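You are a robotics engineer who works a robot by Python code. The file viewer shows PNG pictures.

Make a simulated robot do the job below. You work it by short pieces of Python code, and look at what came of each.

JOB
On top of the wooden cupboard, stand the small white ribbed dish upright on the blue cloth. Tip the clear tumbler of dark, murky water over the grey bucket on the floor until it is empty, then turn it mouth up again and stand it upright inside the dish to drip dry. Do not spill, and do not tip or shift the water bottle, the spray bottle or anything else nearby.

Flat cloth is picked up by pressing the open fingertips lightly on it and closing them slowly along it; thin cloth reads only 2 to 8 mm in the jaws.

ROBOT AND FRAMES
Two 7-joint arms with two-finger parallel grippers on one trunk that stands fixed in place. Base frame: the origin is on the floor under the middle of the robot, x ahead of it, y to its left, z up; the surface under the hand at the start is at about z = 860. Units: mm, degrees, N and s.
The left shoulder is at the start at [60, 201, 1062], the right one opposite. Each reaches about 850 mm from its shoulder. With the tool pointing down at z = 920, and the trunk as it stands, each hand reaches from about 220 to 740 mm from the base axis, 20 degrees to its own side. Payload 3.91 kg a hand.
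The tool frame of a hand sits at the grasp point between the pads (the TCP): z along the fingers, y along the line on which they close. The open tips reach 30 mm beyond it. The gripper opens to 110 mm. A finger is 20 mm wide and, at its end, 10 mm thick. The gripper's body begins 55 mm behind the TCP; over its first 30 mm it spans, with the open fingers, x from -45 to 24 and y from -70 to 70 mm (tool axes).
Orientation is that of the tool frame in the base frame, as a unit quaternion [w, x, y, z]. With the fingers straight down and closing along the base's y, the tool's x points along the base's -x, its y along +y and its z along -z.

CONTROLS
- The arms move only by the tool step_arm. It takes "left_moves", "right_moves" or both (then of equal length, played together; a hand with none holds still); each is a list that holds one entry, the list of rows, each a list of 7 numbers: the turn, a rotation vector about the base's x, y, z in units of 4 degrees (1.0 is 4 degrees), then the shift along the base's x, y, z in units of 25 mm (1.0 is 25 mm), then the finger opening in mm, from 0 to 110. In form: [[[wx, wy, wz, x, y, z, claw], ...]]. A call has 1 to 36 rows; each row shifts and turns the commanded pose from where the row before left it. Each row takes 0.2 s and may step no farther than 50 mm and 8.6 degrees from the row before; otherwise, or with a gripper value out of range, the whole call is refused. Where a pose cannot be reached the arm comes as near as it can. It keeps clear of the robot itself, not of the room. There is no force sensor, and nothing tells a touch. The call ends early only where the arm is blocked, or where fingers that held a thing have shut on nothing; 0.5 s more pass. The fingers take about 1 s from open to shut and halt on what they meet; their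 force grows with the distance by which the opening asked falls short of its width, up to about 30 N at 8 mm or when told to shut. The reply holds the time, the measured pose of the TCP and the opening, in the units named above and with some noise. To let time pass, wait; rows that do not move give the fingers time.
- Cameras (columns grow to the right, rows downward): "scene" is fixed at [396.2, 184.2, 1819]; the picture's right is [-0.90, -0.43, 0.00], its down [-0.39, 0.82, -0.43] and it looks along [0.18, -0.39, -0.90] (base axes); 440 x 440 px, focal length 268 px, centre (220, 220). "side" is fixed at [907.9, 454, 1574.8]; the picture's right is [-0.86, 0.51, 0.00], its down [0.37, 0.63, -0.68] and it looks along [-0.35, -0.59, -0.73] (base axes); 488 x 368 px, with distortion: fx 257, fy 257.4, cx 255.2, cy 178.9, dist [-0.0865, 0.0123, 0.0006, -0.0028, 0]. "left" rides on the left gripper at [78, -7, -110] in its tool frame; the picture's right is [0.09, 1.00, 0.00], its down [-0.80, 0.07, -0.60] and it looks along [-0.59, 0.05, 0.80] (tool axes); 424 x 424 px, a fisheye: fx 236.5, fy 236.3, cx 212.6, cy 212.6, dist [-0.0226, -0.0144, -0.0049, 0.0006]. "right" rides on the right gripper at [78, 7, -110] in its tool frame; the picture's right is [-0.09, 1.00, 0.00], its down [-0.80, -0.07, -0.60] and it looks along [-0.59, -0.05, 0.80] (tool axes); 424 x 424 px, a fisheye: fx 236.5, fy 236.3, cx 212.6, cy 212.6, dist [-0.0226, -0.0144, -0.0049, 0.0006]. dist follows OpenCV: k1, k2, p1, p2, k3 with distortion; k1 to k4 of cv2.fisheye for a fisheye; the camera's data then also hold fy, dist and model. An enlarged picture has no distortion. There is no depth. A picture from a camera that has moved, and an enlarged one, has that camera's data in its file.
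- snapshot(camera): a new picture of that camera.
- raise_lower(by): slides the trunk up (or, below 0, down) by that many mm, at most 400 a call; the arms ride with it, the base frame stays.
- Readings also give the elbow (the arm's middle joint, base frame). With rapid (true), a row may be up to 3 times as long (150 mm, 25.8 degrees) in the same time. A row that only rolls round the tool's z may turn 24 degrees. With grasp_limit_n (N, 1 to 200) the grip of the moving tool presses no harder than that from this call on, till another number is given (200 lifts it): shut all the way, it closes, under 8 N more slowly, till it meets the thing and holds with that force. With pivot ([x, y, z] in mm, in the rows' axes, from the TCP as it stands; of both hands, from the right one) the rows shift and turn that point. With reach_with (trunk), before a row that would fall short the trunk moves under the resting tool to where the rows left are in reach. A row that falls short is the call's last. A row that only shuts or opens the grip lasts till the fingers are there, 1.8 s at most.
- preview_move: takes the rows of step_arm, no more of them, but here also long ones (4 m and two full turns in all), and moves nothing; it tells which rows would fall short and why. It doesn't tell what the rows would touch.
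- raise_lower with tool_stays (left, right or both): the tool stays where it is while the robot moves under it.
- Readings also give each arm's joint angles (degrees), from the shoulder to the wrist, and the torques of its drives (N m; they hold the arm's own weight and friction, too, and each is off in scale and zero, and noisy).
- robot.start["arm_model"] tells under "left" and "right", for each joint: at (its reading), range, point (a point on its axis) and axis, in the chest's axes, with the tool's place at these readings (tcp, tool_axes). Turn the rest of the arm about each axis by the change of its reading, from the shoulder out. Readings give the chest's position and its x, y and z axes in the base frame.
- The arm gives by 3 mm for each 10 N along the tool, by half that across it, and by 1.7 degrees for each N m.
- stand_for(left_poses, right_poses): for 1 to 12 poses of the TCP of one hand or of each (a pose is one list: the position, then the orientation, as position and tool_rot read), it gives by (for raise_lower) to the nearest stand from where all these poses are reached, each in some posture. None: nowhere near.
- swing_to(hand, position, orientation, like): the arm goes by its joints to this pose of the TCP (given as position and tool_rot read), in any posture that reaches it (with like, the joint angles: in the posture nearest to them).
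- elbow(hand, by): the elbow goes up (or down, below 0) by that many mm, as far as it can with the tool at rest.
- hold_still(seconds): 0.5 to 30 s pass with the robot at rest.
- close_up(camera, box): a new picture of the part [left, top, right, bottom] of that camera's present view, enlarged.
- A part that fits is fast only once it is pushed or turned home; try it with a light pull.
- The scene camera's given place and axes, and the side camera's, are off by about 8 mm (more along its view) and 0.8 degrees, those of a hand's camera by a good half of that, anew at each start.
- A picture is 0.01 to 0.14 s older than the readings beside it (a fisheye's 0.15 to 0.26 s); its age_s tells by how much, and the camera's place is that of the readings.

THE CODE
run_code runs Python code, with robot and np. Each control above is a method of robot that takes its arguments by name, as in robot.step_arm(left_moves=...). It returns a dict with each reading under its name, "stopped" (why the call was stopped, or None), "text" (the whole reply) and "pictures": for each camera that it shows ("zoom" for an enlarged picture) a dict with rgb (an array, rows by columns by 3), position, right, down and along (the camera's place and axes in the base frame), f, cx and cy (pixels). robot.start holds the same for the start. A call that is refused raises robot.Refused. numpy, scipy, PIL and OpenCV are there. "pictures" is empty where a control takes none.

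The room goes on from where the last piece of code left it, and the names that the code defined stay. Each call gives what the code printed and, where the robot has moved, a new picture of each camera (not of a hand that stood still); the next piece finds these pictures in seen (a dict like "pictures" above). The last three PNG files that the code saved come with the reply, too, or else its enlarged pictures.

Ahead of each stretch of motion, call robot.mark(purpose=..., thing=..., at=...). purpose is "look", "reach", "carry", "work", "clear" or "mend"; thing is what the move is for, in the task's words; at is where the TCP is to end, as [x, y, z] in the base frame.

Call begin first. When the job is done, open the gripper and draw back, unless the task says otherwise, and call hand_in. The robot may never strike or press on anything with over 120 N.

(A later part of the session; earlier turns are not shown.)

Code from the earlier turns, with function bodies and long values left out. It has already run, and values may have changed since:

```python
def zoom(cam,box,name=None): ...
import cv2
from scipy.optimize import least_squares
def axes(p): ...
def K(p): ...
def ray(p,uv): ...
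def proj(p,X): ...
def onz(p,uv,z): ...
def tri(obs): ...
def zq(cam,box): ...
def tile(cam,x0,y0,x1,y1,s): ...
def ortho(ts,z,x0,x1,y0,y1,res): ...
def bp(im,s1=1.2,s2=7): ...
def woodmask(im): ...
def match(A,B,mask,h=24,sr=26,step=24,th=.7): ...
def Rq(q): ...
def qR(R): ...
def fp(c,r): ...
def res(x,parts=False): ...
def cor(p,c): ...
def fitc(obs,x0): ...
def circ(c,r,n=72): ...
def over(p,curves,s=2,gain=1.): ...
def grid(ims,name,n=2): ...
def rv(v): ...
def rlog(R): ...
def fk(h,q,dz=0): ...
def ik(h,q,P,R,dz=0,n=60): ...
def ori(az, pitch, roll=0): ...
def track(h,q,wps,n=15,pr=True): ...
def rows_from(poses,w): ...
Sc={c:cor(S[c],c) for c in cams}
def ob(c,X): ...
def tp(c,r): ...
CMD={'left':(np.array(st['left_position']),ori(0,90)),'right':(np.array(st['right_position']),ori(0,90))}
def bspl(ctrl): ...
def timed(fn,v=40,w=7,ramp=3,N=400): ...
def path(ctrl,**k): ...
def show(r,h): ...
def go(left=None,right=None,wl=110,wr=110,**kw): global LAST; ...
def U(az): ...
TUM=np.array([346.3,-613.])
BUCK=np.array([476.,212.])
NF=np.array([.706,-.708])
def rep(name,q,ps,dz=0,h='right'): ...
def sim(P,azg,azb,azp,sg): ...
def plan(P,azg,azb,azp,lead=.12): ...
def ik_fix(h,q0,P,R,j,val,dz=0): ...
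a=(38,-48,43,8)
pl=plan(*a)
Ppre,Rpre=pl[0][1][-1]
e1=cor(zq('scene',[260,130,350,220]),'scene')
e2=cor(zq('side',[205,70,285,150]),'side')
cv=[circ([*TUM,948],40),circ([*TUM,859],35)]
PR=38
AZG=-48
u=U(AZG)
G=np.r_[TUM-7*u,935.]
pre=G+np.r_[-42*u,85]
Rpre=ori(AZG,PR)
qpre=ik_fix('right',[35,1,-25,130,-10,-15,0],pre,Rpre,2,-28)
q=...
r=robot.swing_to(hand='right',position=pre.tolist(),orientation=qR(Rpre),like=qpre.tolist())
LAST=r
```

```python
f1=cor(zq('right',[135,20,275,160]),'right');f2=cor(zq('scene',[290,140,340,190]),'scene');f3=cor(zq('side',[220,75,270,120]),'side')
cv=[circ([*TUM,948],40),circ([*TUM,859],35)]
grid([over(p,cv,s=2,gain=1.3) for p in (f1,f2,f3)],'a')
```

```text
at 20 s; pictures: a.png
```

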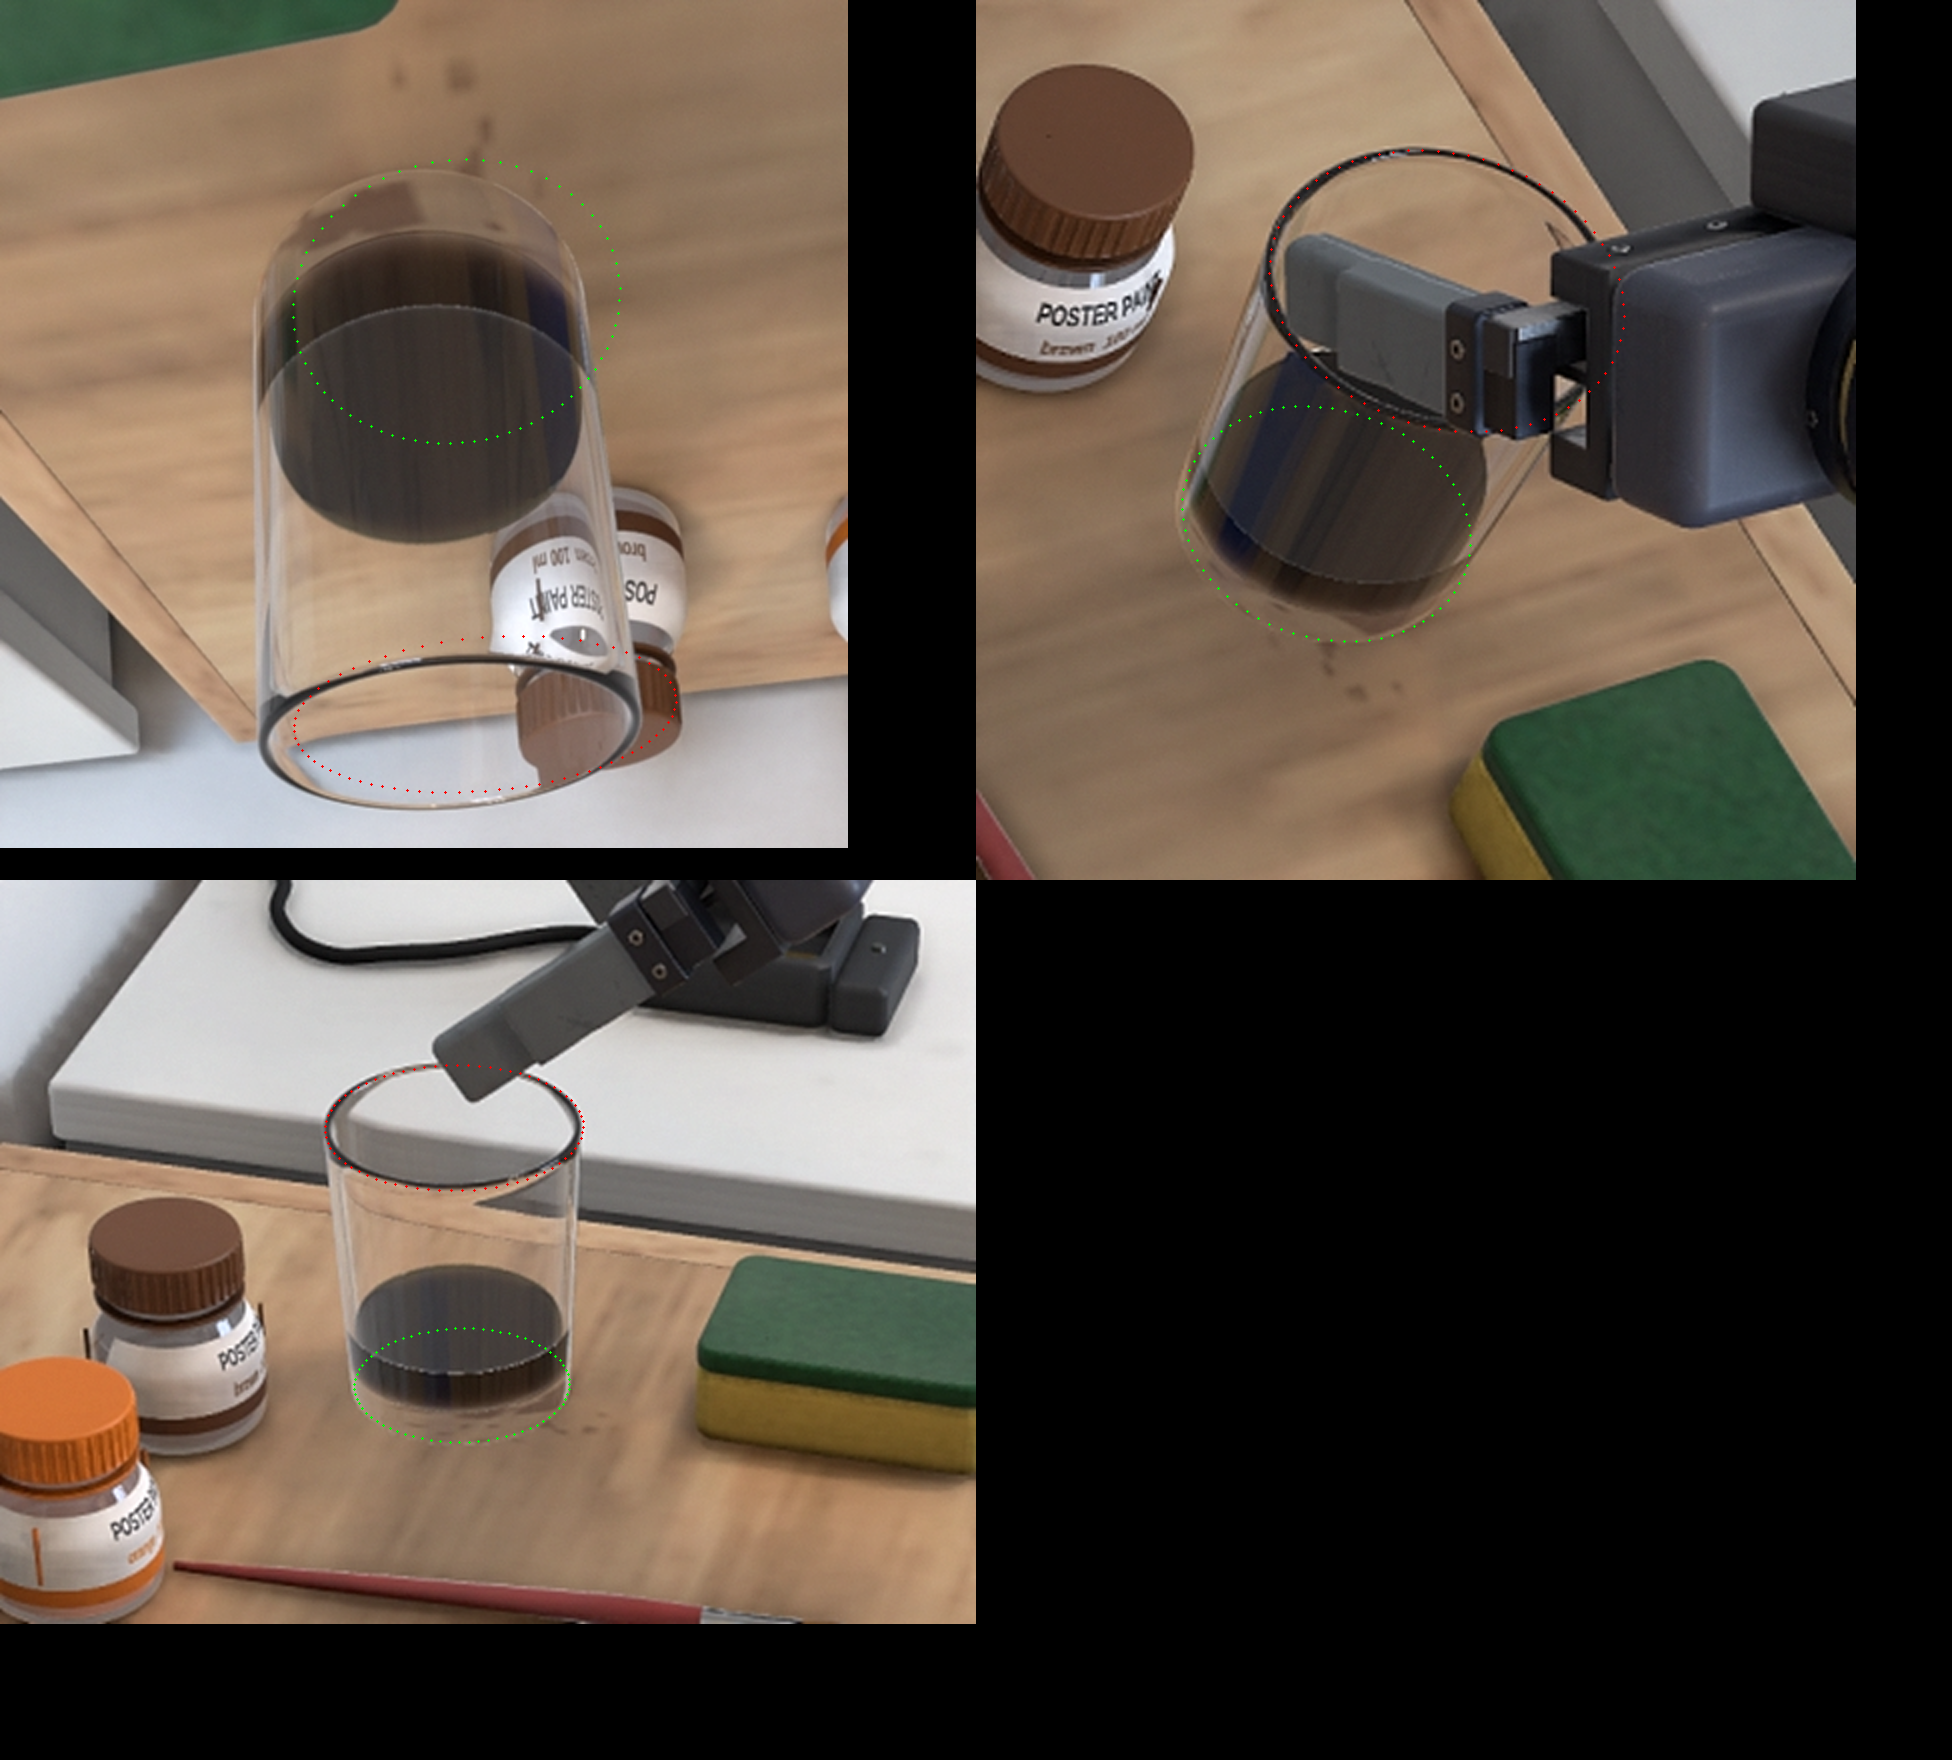

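```python
def cdist(p,uv,c,r,ax=None):
    C=proj(p,circ(c,r,360) if ax is None else circ3(c,r,ax,360)).astype(np.float32).reshape(-1,1,2)
    return np.array([cv2.pointPolygonTest(C,(float(a),float(b)),True) for a,b in uv])
def circ3(c,r,ax,n=72):
    ax=np.array(ax,float)/np.linalg.norm(ax);e1=np.cross(ax,[.3,.9,.1]);e1/=np.linalg.norm(e1);e2=np.cross(ax,e1)
    a=np.linspace(0,2*np.pi,n,endpoint=False);return np.array(c)+r*(np.outer(np.cos(a),e1)+np.outer(np.sin(a),e2))
rim=np.array([(258,740),(642,716),(430,809),(460,655),(330,797),(560,789),(330,675),(590,671)])/2
base=np.array([(425,168),(254,310),(320,205),(530,207)])/2
def f(x): return np.r_[cdist(f1,rim,[x[0],x[1],x[2]],39.7),cdist(f1,base,[x[0],x[1],x[3]],35)]
s=least_squares(f,[*TUM,948,859],diff_step=1e-4);print(s.x,s.fun)
Rm=Rq(LAST['right_tool_rot']);Pm=np.array(LAST['right_position'])
print('tip corners',tri([(f2,((1290-976)/2,240/2)),(f3,(430/2,(1048-880)/2))]),Pm+Rm@[-10,61,30])
print('tip corners',tri([(f2,((1287-976)/2,315/2)),(f3,(471/2,(1104-880)/2))]),Pm+Rm@[10,61,30])
```

```text
[ 337.95 -614.66  952.5   864.84] [ 1.28  0.5  -1.27 -0.27 -0.13 -1.43 -1.75 -0.15 -1.8  -0.15  0.91  1.42]
tip corners (array([ 383.67, -555.74, 1007.42]), array([0.16, 0.16])) [ 378.71 -558.02 1009.63]
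tip corners (array([ 376.83, -547.08,  993.51]), array([1.73, 1.73])) [ 370.41 -548.86  993.91]
at 20 s; pictures: none, as the robot has not moved
```

```python
TUMa=np.array([339.,-615.]);u=U(AZG);G=np.r_[TUMa-7*u,937.5]
ps=path([[*pre,AZG,PR,0],[*(G+np.r_[-33*u,58]),AZG,PR,0],[*(G+np.r_[-20*u,27]),AZG,PR,0],[*G,AZG,PR,0]],v=18,ramp=2)
robot.mark(purpose='reach',thing='clear tumbler of murky water',at=G.tolist())
r=go(right=ps)
f1=cor(zq('right',[90,40,340,290]),'right');f2=cor(zq('scene',[285,135,355,205]),'scene');f3=cor(zq('side',[220,70,285,125]),'side')
cv=[circ([*TUMa,951.5],39.7),circ([*TUMa,863],35)]
grid([over(f1,cv,s=1.5,gain=1.3)]+[over(p,[],s=1.5,gain=1.3) for p in (f2,f3)],'a')
```

```text
right t 22.4 stopped None pos [335.4, -611.3, 937.8] dpos [ 1.08 -1.5   0.3 ] drot [0.14 0.32 0.1 ] w 110.1
  q [44.0, 17.4, -16.8, 118.5, -15.6, -23.9, 2.5] tau [-1.86, -12.49, 0.97, -4.09, -0.13, -0.95, 0.02] elbow [132.5, -377.2, 1341.5] chest [-0.0, 1.2, 1062.3]
at 22 s; pictures: scene, right, side, a.png
```

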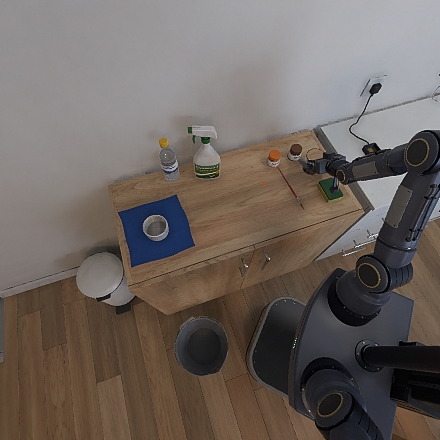

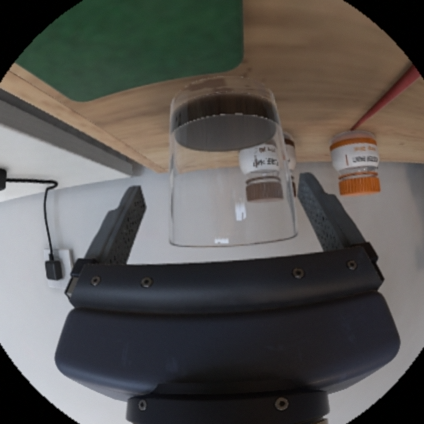

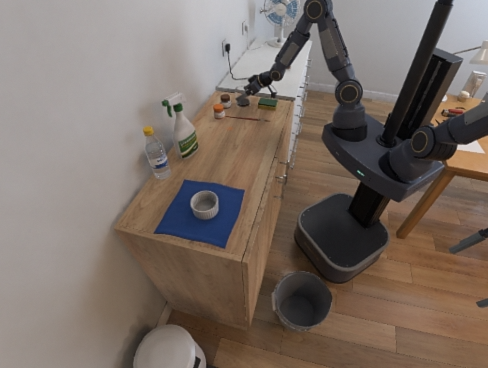

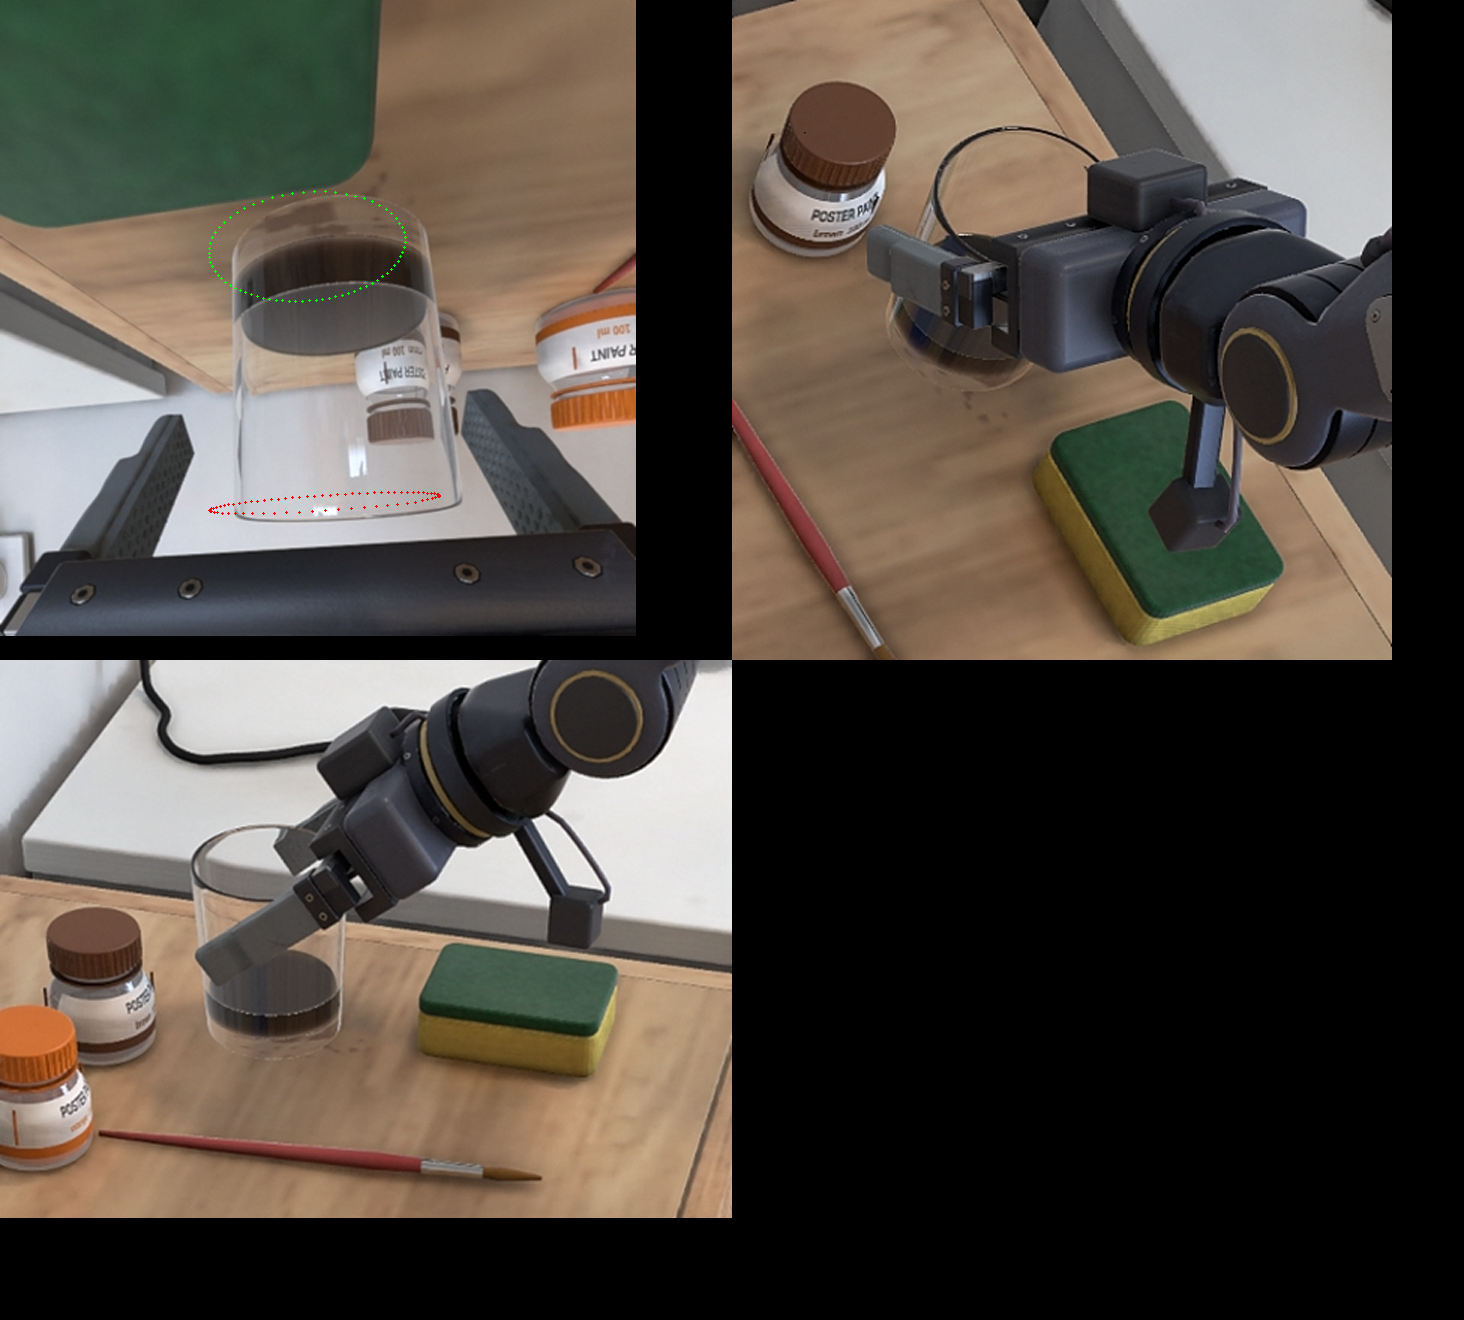

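```python
rim=np.array([(234,515),(462,503),(330,521),(410,516)])/1.5
base=np.array([(330,194),(233,262),(429,243),(270,208),(390,203)])/1.5
def f(x): return np.r_[cdist(f1,rim,[x[0],x[1],x[2]],39.7),cdist(f1,base,[x[0],x[1],x[3]],35)]
s=least_squares(f,[345,-610,953,863],diff_step=1e-4);print(s.x,s.fun)
Rm=Rq(LAST['right_tool_rot']);Pm=np.array(LAST['right_position'])
print('along,lat',(s.x[:2]-Pm[:2])@U(AZG),(s.x[:2]-Pm[:2])@U(AZG+90))
print('tip corners',tri([(f2,((869-732)/1.5,225/1.5)),(f3,(193/1.5,(953-660)/1.5))]),Pm+Rm@[-10,61,30])
print('tip corners',tri([(f2,((867-732)/1.5,269/1.5)),(f3,(218/1.5,(987-660)/1.5))]),Pm+Rm@[10,61,30])
print(fk('right',LAST['right_joint angles'])[0],Pm)
print(fk('right',[37.8, -0.9, -17.4, 124.0, 1.6, -10.9, -16.2])[0])
```

```text
[ 344.93 -610.17  954.46  864.07] [-0.44  0.54  0.41 -0.34 -0.19  0.94 -1.12 -1.64  1.75]
along,lat 5.5323861276580395 7.8367626882499355
tip corners (array([ 404.36, -588.87,  926.75]), array([0.42, 0.42])) [ 400.58 -592.49  926.89]
tip corners (array([ 397.2 , -578.19,  911.71]), array([1.03, 1.03])) [ 392.24 -583.31  911.2 ]
[ 333.43 -609.59  938.88] [ 335.4 -611.3  937.8]
[ 313.13 -576.74 1021.2 ]
at 22 s; pictures: none, as the robot has not moved
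```

```python
G2=G+np.r_[7.5*U(AZG+90),1.5];Rg=CMD['right'][1]
robot.mark(purpose='reach',thing='clear tumbler of murky water',at=G2.tolist())
r=go(right=[CMD['right'],((G+G2)/2,Rg),(G2,Rg),(G2,Rg)],wr=[104,96,55],grasp_limit_n=27)
GR=r
f1=cor(zq('right',[130,60,340,270]),'right');f2=cor(zq('scene',[285,135,355,205]),'scene');f3=cor(zq('side',[220,70,285,125]),'side')
cv=[circ([*s.x[:2],954],39.7),circ([*s.x[:2],864],35)]
Rm=Rq(LAST['right_tool_rot']);Pm=np.array(LAST['right_position']);hw=LAST['right_width']/2
fing=np.array([Pm+Rm@[x,hw+dy,z] for x in (-10,10) for dy in (0,) for z in np.arange(-30,31,5)])
grid([over(f1,cv+[fing],s=2,gain=1.3)]+[over(p,[circ([*TUM,948],39.7),circ([*TUM,859],35),fing],s=2,gain=1.3) for p in (f2,f3)],'a')
```

```text
right t 23.7 stopped None pos [340.7, -605.2, 940.1] dpos [ 0.81 -0.42  1.1 ] drot [0.46 0.01 0.03] w 77.7
  q [42.6, 17.2, -17.1, 118.6, -13.7, -23.5, 1.7] tau [-1.76, -12.9, 0.75, -4.61, -0.07, -1.01, 0.0] elbow [132.9, -374.3, 1342.8] chest [-0.0, 1.2, 1062.3]
at 24 s; pictures: scene, right, side, a.png
```

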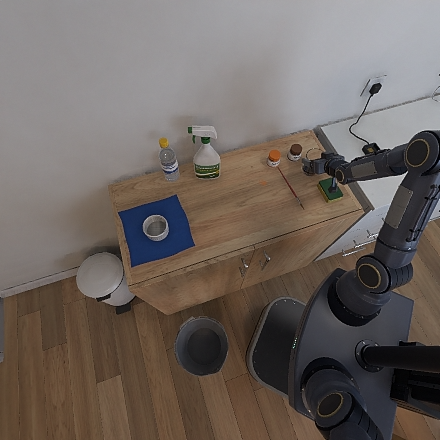

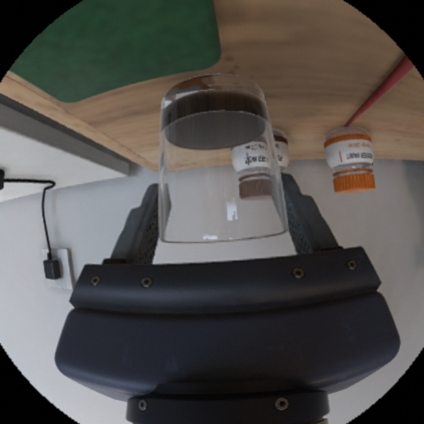

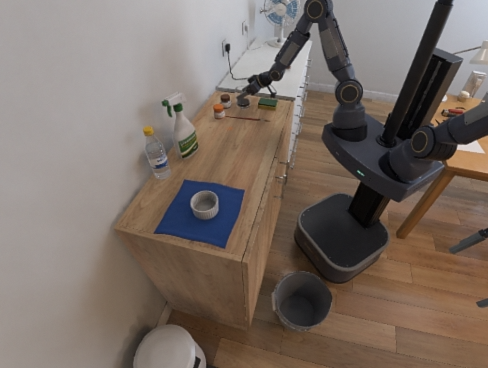

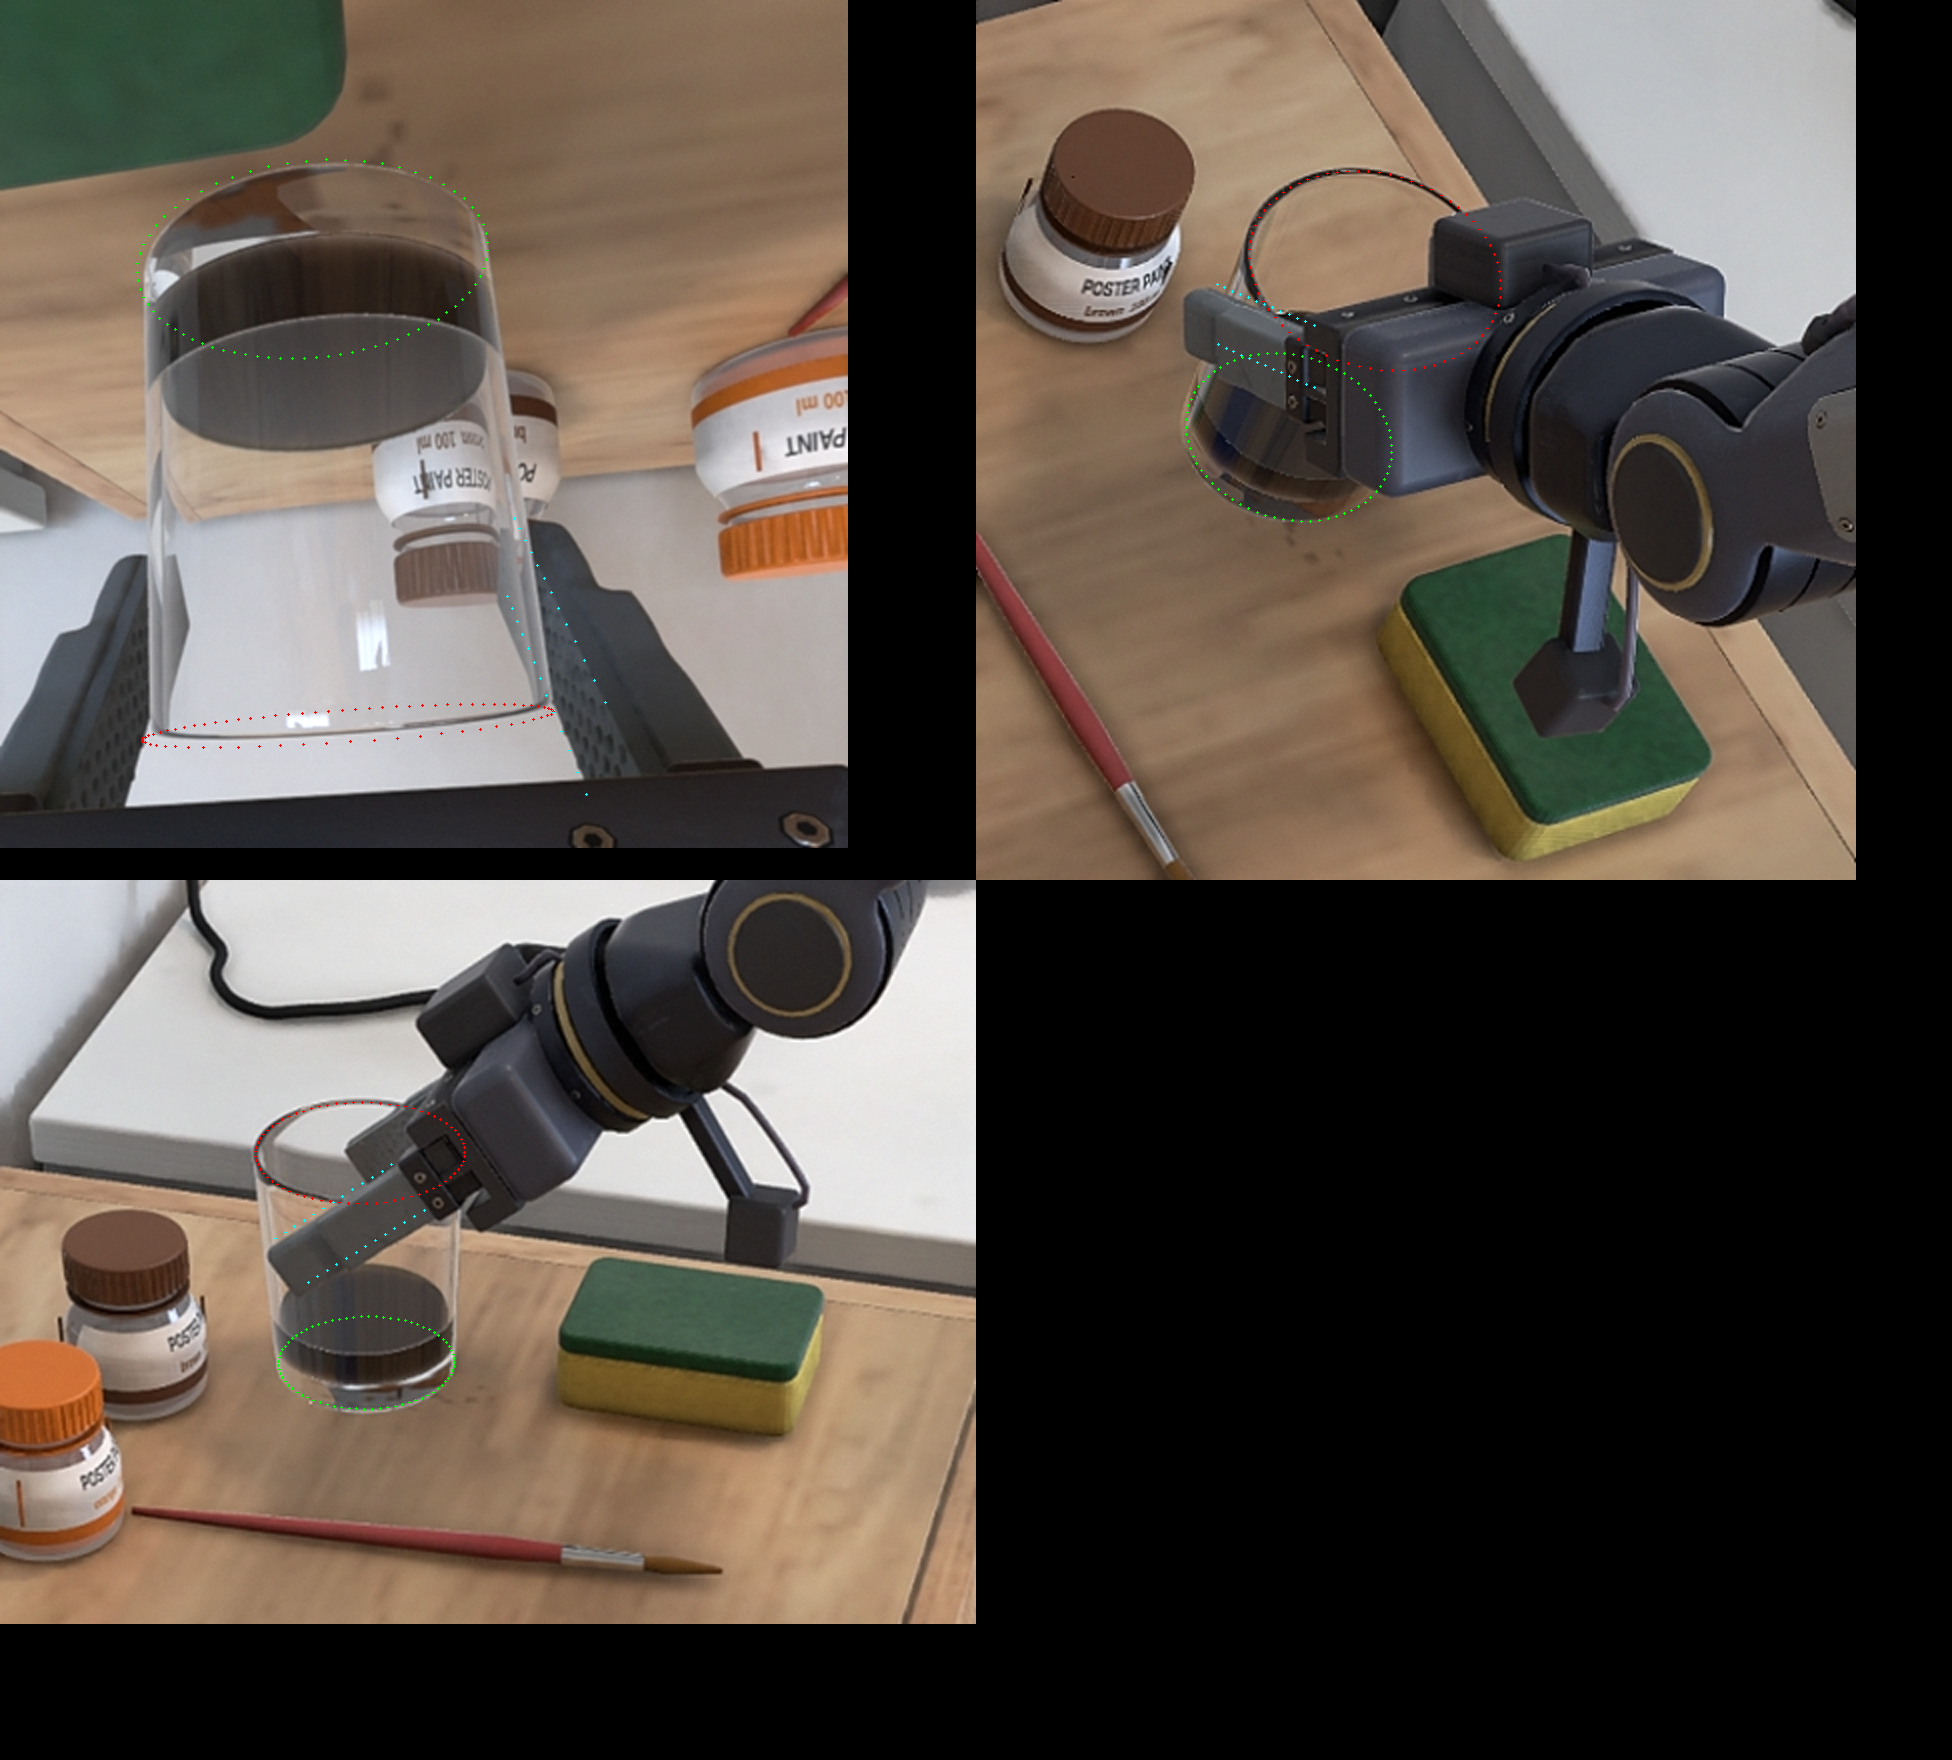

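```python
REF=f1
TB=Rm.T@(np.array([345.3,-609.8,863.5])-Pm);TA=Rm.T@np.array([0,0,1.]);TH=89.5
print(TB,TA)
def lip(R):
    a=R@TA;d=np.array([0,0,-1.])+a*a[2];n=np.linalg.norm(d)
    return R@(TB+TH*TA)+39*d/max(n,1e-6),np.degrees(np.arccos(a[2])),np.degrees(np.arctan2(a[1],a[0]))
AZB=43;cp=bspl([[AZB,PR,0],[AZB,PR*.6,-65],[AZB,3,-135]])
for t_ in np.linspace(0.05,1,12): print(cp(t_).round(),*lip(ori(*cp(t_))))
l80=lip(ori(*cp(.68)));B=np.r_[BUCK-l80[0][:2]-22*U(l80[2]),780.];print(B)
carry=path([[*G2,AZG,PR,0],[*(G2+[0,0,55]),AZG,PR,0],[355,-520,1005,AZG+11,PR,0],[460,-200,1010,(AZG+AZB)/2,PR,0],[480,130,990,AZB-6,PR,0],[*B,AZB,PR,0]],v=36,w=5,ramp=5)
print(len(carry))
for p,R in carry: b_=p+R@TB;print(b_.round(),'n %.0f'%(b_[:2]@NF),end=' | ')
print()
B2=B-[0,0,400];pour=path([[*B2,AZB,PR,0],[*B2,AZB,PR*.6,-65],[*B2,AZB,3,-135]],w=5)
q=rep('carry',LAST['right_joint angles'],carry);q=rep('pour',q,pour,-400)
print(robot.preview_move(right_moves=[rows_from(carry,55)[:36]])['text'])
```

```text
[56.04 -0.06 52.62] [-0.78  0.01 -0.62]
[43. 36. -7.] [-31.87  22.55   9.06] 5.784466292725236 154.01762511993647
[ 43.  34. -18.] [-33.79  22.43   2.37] 15.376898742257536 155.53394483685898
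[ 43.  31. -29.] [-34.89  21.09  -4.75] 25.28731909127663 157.9978208414933
[ 43.  28. -41.] [-34.69  19.2  -12.03] 35.475805295284836 160.4741042288652
[ 43.  25. -52.] [-33.04  16.99 -19.21] 45.90484778009921 162.8715800003533
[ 43.  22. -64.] [-29.9   14.59 -25.99] 56.536479504022616 165.1984233323411
[ 43.  19. -75.] [-25.33  12.18 -32.05] 67.33040526579752 167.4964670069368
[ 43.  16. -87.] [-19.46   9.9  -37.11] 78.24146669977809 169.83351487408498
[ 43.  13. -99.] [-12.52   7.91 -40.91] 89.21572603616765 172.31103214872138
[  43.   10. -111.] [ -4.81   6.38 -43.26] 100.18390303964757 175.08385261757797
[  43.    6. -123.] [  3.29   5.55 -44.06] 111.04952134291814 178.39834955774327
[  43.    3. -135.] [ 11.31   5.71 -43.32] 121.66589921284232 -177.3351520392708
[515.21 199.11 780.  ]
33
[ 345. -610.  862.] n 675 | [ 345. -610.  867.] n 675 | [ 345. -608.  879.] n 674 | [ 346. -601.  896.] n 670 | [ 351. -582.  913.] n 659 | [ 358. -551.  921.] n 643 | [ 367. -517.  925.] n 625 | [ 377. -483.  927.] n 608 | [ 387. -449.  928.] n 591 | [ 397. -415.  929.] n 574 | [ 407. -381.  930.] n 557 | [ 416. -347.  930.] n 540 | [ 425. -313.  930.] n 522 | [ 433. -278.  930.] n 503 | [ 441. -244.  929.] n 484 | [ 448. -209.  929.] n 464 | [ 454. -174.  928.] n 444 | [ 459. -139.  926.] n 423 | [ 464. -104.  924.] n 402 | [469. -69. 921.] n 380 | [473. -35. 916.] n 358 | [477.  -0. 908.] n 337 | [482.  33. 897.] n 317 | [486.  64. 882.] n 298 | [491.  94. 863.] n 280 | [496. 121. 841.] n 264 | [501. 144. 816.] n 251 | [506. 165. 788.] n 241 | [511. 181. 760.] n 233 | [515. 191. 736.] n 228 | [518. 198. 719.] n 225 | [520. 202. 708.] n 224 | [520. 204. 703.] n 223 | 
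carry   n32 q [-18.  83.  19.  87.  20. -32. -57.] err 0 min|q6| 16 maxstep 7 q5 -13.0 49.0 q7 -58.0 1.0 elb [ 378. -117. 1139.] n.elb 358 n.wr 507
pour    n31 q [ -47.  100.  -23.   84.    4.  -75. -126.] err 0 min|q6| 32 maxstep 3 q5 -5.0 20.0 q7 -126.0 -58.0 elb [285.  49. 692.] n.elb 350 n.wr 217
every row is in reach
at 24 s; pictures: scene, side
```

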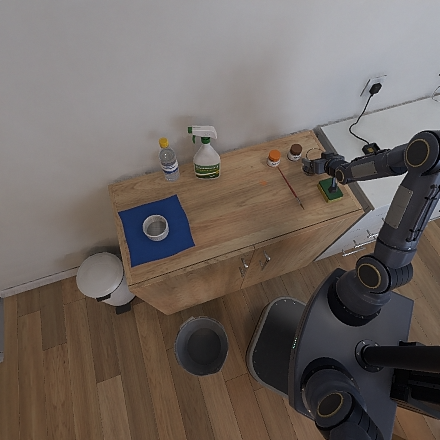

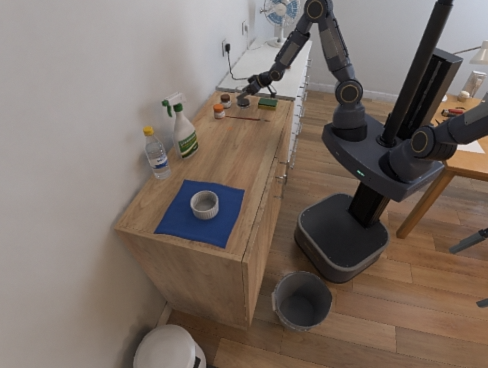

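```python
def mk(AZB,mid=0,zB=780.):
    cp=bspl([[AZB,PR,0],[AZB,PR*.6,-65],[AZB,3,-135]])
    l80=lip(ori(*cp(.68)));B=np.r_[BUCK-l80[0][:2]-15*U(l80[2]),zB]
    carry=path([[*G2,AZG,PR,0],[*(G2+[0,0,55]),AZG,PR,0],[355,-520,1005,AZG+11+mid*.5,PR,0],[460,-200,1010,(AZG+AZB)/2+mid,PR,0],[480,130,990,AZB-6+mid*.5,PR,0],[*B,AZB,PR,0]],v=36,w=5,ramp=5)
    B2=B-[0,0,400];pour=path([[*B2,AZB,PR,0],[*B2,AZB,PR*.6,-65],[*B2,AZB,3,-135]],w=5)
    return B,carry,pour
for AZB,mid in ((43,0),(43,8),(50,0),(50,6),(56,0),(62,0)):
    B,carry,pour=mk(AZB,mid);print(AZB,mid,B)
    q=rep('carry',LAST['right_joint angles'],carry);q=rep('pour',q,pour,-400)
```

```text
43 0 [508.31 200.26 780.  ]
carry   n32 q [-19.  83.  19.  88.  20. -33. -57.] err 0 min|q6| 16 maxstep 7 q5 -13.0 49.0 q7 -57.0 1.0 elb [ 377. -115. 1141.] n.elb 358 n.wr 507
pour    n31 q [ -49.  100.  -23.   85.    5.  -76. -126.] err 0 min|q6| 33 maxstep 3 q5 -4.0 20.0 q7 -126.0 -57.0 elb [279.  54. 692.] n.elb 348 n.wr 212
43 8 [508.31 200.26 780.  ]
carry   n32 q [-18.  83.  20.  88.  20. -33. -57.] err 0 min|q6| 15 maxstep 7 q5 -17.0 42.0 q7 -58.0 1.0 elb [ 378. -117. 1139.] n.elb 360 n.wr 507
pour    n31 q [ -48.  100.  -23.   85.    5.  -76. -126.] err 0 min|q6| 33 maxstep 3 q5 -5.0 20.0 q7 -126.0 -58.0 elb [281.  52. 693.] n.elb 349 n.wr 212
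50 0 [509.5  204.29 780.  ]
carry   n32 q [-16.  83.  21.  87.  14. -26. -59.] err 0 min|q6| 16 maxstep 6 q5 -13.0 42.0 q7 -59.0 1.0 elb [ 383. -131. 1134.] n.elb 366 n.wr 507
pour    n31 q [ -39.   97.  -17.   83.  -11.  -75. -131.] err 0 min|q6| 26 maxstep 3 q5 -17.0 13.0 q7 -131.0 -60.0 elb [319.  13. 695.] n.elb 363 n.wr 233
50 6 [509.5  204.29 780.  ]
carry   n32 q [-16.  83.  20.  87.  14. -26. -58.] err 0 min|q6| 15 maxstep 6 q5 -15.0 35.0 q7 -58.0 1.0 elb [ 382. -129. 1136.] n.elb 367 n.wr 507
pour    n31 q [ -40.   97.  -18.   83.  -11.  -75. -130.] err 0 min|q6| 26 maxstep 3 q5 -17.0 13.0 q7 -130.0 -59.0 elb [317.  16. 695.] n.elb 361 n.wr 233
56 0 [510.12 207.83 780.  ]
carry   n32 q [-13.  83.  22.  85.   9. -20. -60.] err 0 min|q6| 16 maxstep 6 q5 -13.0 35.0 q7 -60.0 1.0 elb [ 386. -142. 1129.] n.elb 376 n.wr 507
pour    n31 q [ -30.   95.  -10.   81.  -26.  -72. -135.] err 0 min|q6| 20 maxstep 4 q5 -29.0 8.0 q7 -135.0 -60.0 elb [350. -31. 692.] n.elb 377 n.wr 252
62 0 [510.37 211.42 780.  ]
carry   n32 q [-12.  83.  23.  83.   1. -14. -59.] err 0 min|q6| 14 maxstep 6 q5 -13.0 26.0 q7 -59.0 1.0 elb [ 389. -151. 1123.] n.elb 385 n.wr 507
pour    n31 q [ -21.   94.   -2.   79.  -42.  -65. -139.] err 0 min|q6| 14 maxstep 4 q5 -43.0 0.0 q7 -139.0 -59.0 elb [375. -81. 679.] n.elb 394 n.wr 271
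at 24 s; pictures: none, as the robot has not moved
```

```python
for AZB,mid in ((35,0),(28,0),(20,0),(20,8),(12,0)):
    B,carry,pour=mk(AZB,mid);print(AZB,mid,B)
    q=rep('carry',LAST['right_joint angles'],carry);q=rep('pour',q,pour,-400);print(fk('right',q,-400)[2][5])
```

```text
35 0 [506.36 195.88 780.  ]
carry   n32 q [-23.  83.  17.  89.  27. -39. -53.] err 0 min|q6| 16 maxstep 8 q5 -13.0 56.0 q7 -57.0 1.0 elb [ 369.  -94. 1148.] n.elb 358 n.wr 507
pour    n31 q [ -57.  103.  -28.   85.   21.  -72. -122.] err 0 min|q6| 40 maxstep 3 q5 10.0 27.0 q7 -122.0 -54.0 elb [237.  86. 686.] n.elb 326 n.wr 191
[338.61  78.53 390.69]
28 0 [504.17 192.3  780.  ]
carry   n32 q [-26.  83.  16.  89.  34. -44. -51.] err 0 min|q6| 16 maxstep 8 q5 -13.0 61.0 q7 -56.0 1.0 elb [ 360.  -75. 1153.] n.elb 358 n.wr 507
pour    n31 q [ -63.  105.  -29.   84.   34.  -69. -123.] err 0 min|q6| 44 maxstep 3 q5 21.0 34.0 q7 -123.0 -51.0 elb [208. 102. 681.] n.elb 306 n.wr 173
[323.36  96.27 390.69]
20 0 [501.15 188.57 780.  ]
carry   n31 q [-31.  84.  14.  88.  43. -49. -48.] err 0 min|q6| 16 maxstep 9 q5 -13.0 67.0 q7 -55.0 1.0 elb [ 349.  -53. 1156.] n.elb 358 n.wr 507
pour    n31 q [ -66.  106.  -28.   83.   46.  -66. -128.] err 0 min|q6| 49 maxstep 4 q5 35.0 46.0 q7 -128.0 -49.0 elb [190. 110. 679.] n.elb 283 n.wr 152
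[308.74 118.64 390.69]
20 8 [501.15 188.57 780.  ]
carry   n31 q [-28.  84.  17.  88.  42. -51. -50.] err 0 min|q6| 15 maxstep 9 q5 -14.0 61.0 q7 -57.0 1.0 elb [ 356.  -62. 1149.] n.elb 358 n.wr 507
pour    n31 q [ -64.  105.  -26.   83.   45.  -67. -130.] err 0 min|q6| 51 maxstep 4 q5 34.0 45.0 q7 -130.0 -51.0 elb [201. 105. 683.] n.elb 294 n.wr 152
[308.74 118.65 390.7 ]
12 0 [497.65 185.3  780.  ]
carry   n31 q [-34.  85.  13.  86.  52. -53. -46.] err 0 min|q6| 16 maxstep 10 q5 -13.0 72.0 q7 -53.0 1.0 elb [ 338.  -33. 1157.] n.elb 358 n.wr 507
pour    n31 q [ -67.  105.  -24.   80.   57.  -66. -137.] err 0 min|q6| 53 maxstep 4 q5 47.0 57.0 q7 -137.0 -47.0 elb [189. 111. 682.] n.elb 260 n.wr 132
[297.38 142.84 390.7 ]
at 24 s; pictures: none, as the robot has not moved
```

```python
AZB=10;B,carry,pour=mk(AZB,0);print(B,len(carry))
robot.mark(purpose='carry',thing='clear tumbler to above the grey bucket',at=(B-[0,0,400]).tolist())
r=go(right=carry,wr=55)
g1=cor(zq('right',[130,60,340,270]),'right');g2=cor(zq('scene',[160,220,380,440]),'scene');g3=cor(zq('side',[230,90,470,340]),'side')
grid([over(p,[],s=1.5,gain=1.3) for p in (REF,g1)]+[over(p,[circ([*BUCK,257],139)],s=1.5,gain=1.3) for p in (g2,g3)],'a')
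```

```text
[496.7  184.56 780.  ] 32
right t 31.0 stopped None pos [496.4, 185.7, 780.2] dpos [-0.3   1.14  0.2 ] drot [0.09 0.11 0.26] w 77.7
  q [-35.4, 84.7, 12.9, 85.6, 53.5, -54.2, -45.5] tau [-4.96, -20.45, 2.4, -3.78, -0.92, -0.9, -0.04] elbow [334.2, -29.4, 1161.6] chest [1.3, 2.4, 1062.9]
at 31 s; pictures: scene, right, side, a.png
```

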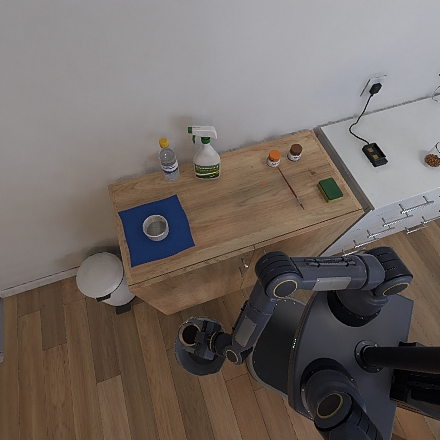

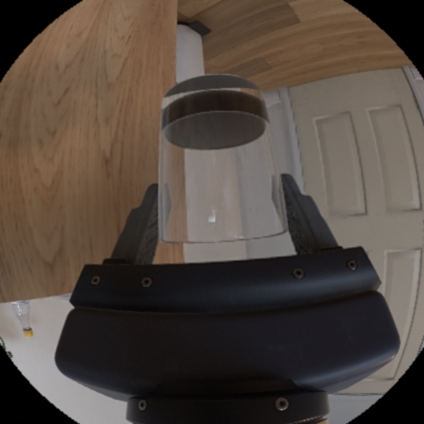

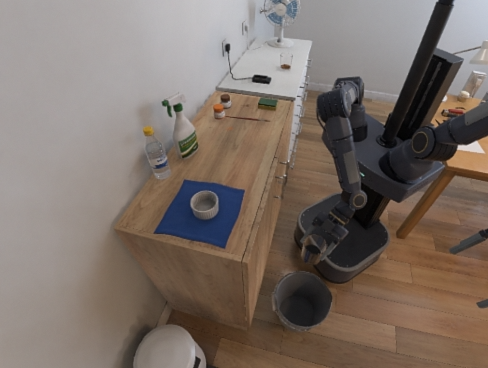

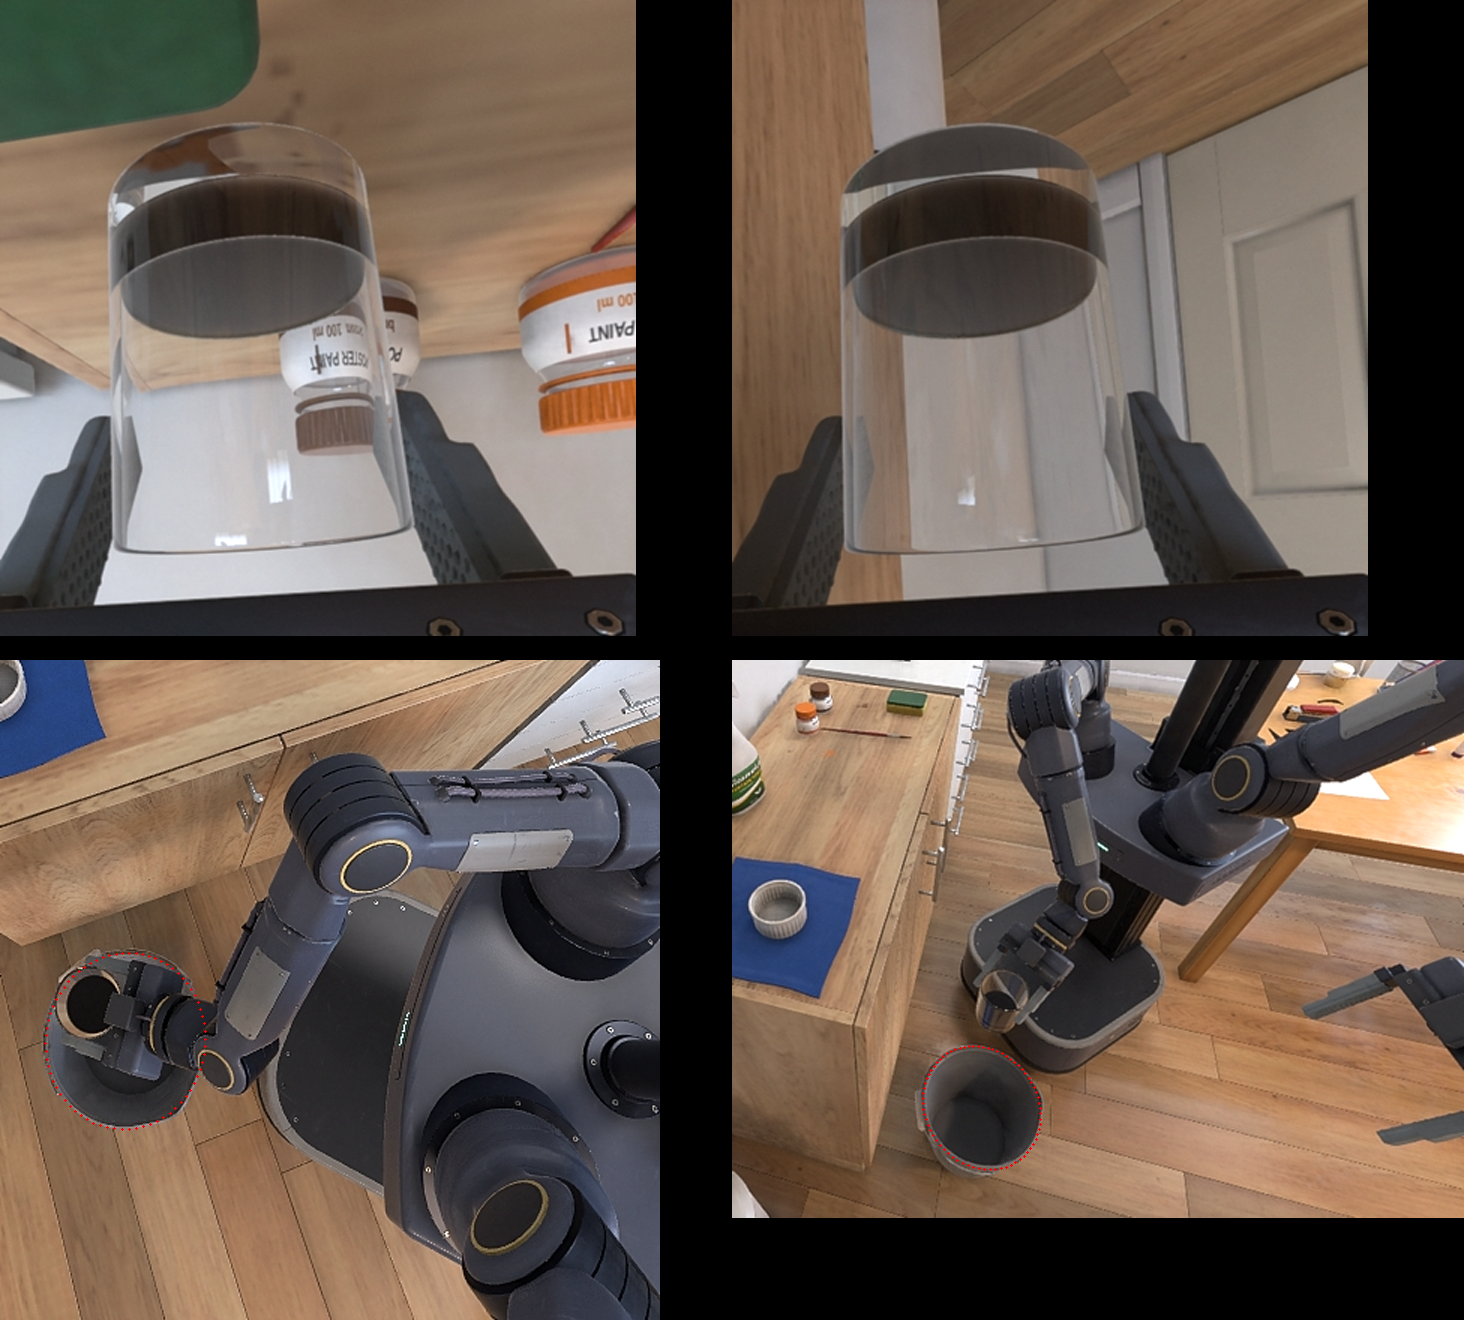

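```python
print('plate corner',onz(Sc['scene'],(337,268),900))
r=robot.raise_lower(by=-400);LAST=r
for h in CMD: CMD[h]=(CMD[h][0]-[0,0,400],CMD[h][1]);show(r,h)
g2=cor(zq('scene',[160,295,270,400]),'scene');g3=cor(zq('side',[255,225,375,340]),'side')
Rm=Rq(LAST['right_tool_rot']);Pm=np.array(LAST['right_position'])
lips=np.array([p+lip(R)[0] for p,R in pour if lip(R)[1]>50]);print(lips[::3]);l2=lips.copy();l2[:,2]=257
grid([over(p,[circ([*BUCK,257],139),circ(Pm+Rm@(TB+TH*TA),39.7),l2],s=1.5,gain=1.3) for p in (g2,g3)],'a')
print(robot.preview_move(right_moves=[rows_from(pour,55)])['text'],len(pour))
q=rep('pour',LAST['right_joint angles'],pour,-400)
```

```text
plate corner [ 136.16 -221.97  900.  ]
left t 36.3 stopped None pos [397.7, 522.8, 681.4] dpos [-2.3  2.8  1.4] drot [-0.08  0.33  0.3 ] w 110.2
  q [61.6, 11.0, 14.7, 83.2, 16.6, 66.2, -86.4] tau [-2.82, -9.71, 1.33, -6.47, 0.7, -0.31, -0.07] elbow [91.5, 369.1, 955.7] chest [1.1, 0.9, 661.9]
right t 36.3 stopped None pos [496.9, 184.3, 381.0] dpos [ 0.2  -0.26  1.  ] drot [0.09 0.11 0.26] w 77.7
  q [-35.0, 84.6, 13.5, 85.6, 53.5, -54.6, -46.0] tau [-5.07, -20.38, 2.86, -3.75, -0.83, -0.92, -0.01] elbow [336.0, -34.6, 755.9] chest [1.1, 0.9, 661.9]
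[[479.08 214.2  355.83]
 [481.92 208.84 348.26]
 [486.45 202.63 342.21]
 [492.43 196.04 338.08]
 [499.54 189.67 336.11]
 [507.13 184.38 336.29]]
every row is in reach 32
pour    n31 q [ -66.  105.  -23.   79.   59.  -67. -139.] err 0 min|q6| 55 maxstep 4 q5 49.0 59.0 q7 -139.0 -47.0 elb [192. 109. 682.] n.elb 257 n.wr 127
at 36 s; pictures: scene, right, left, side, a.png
```

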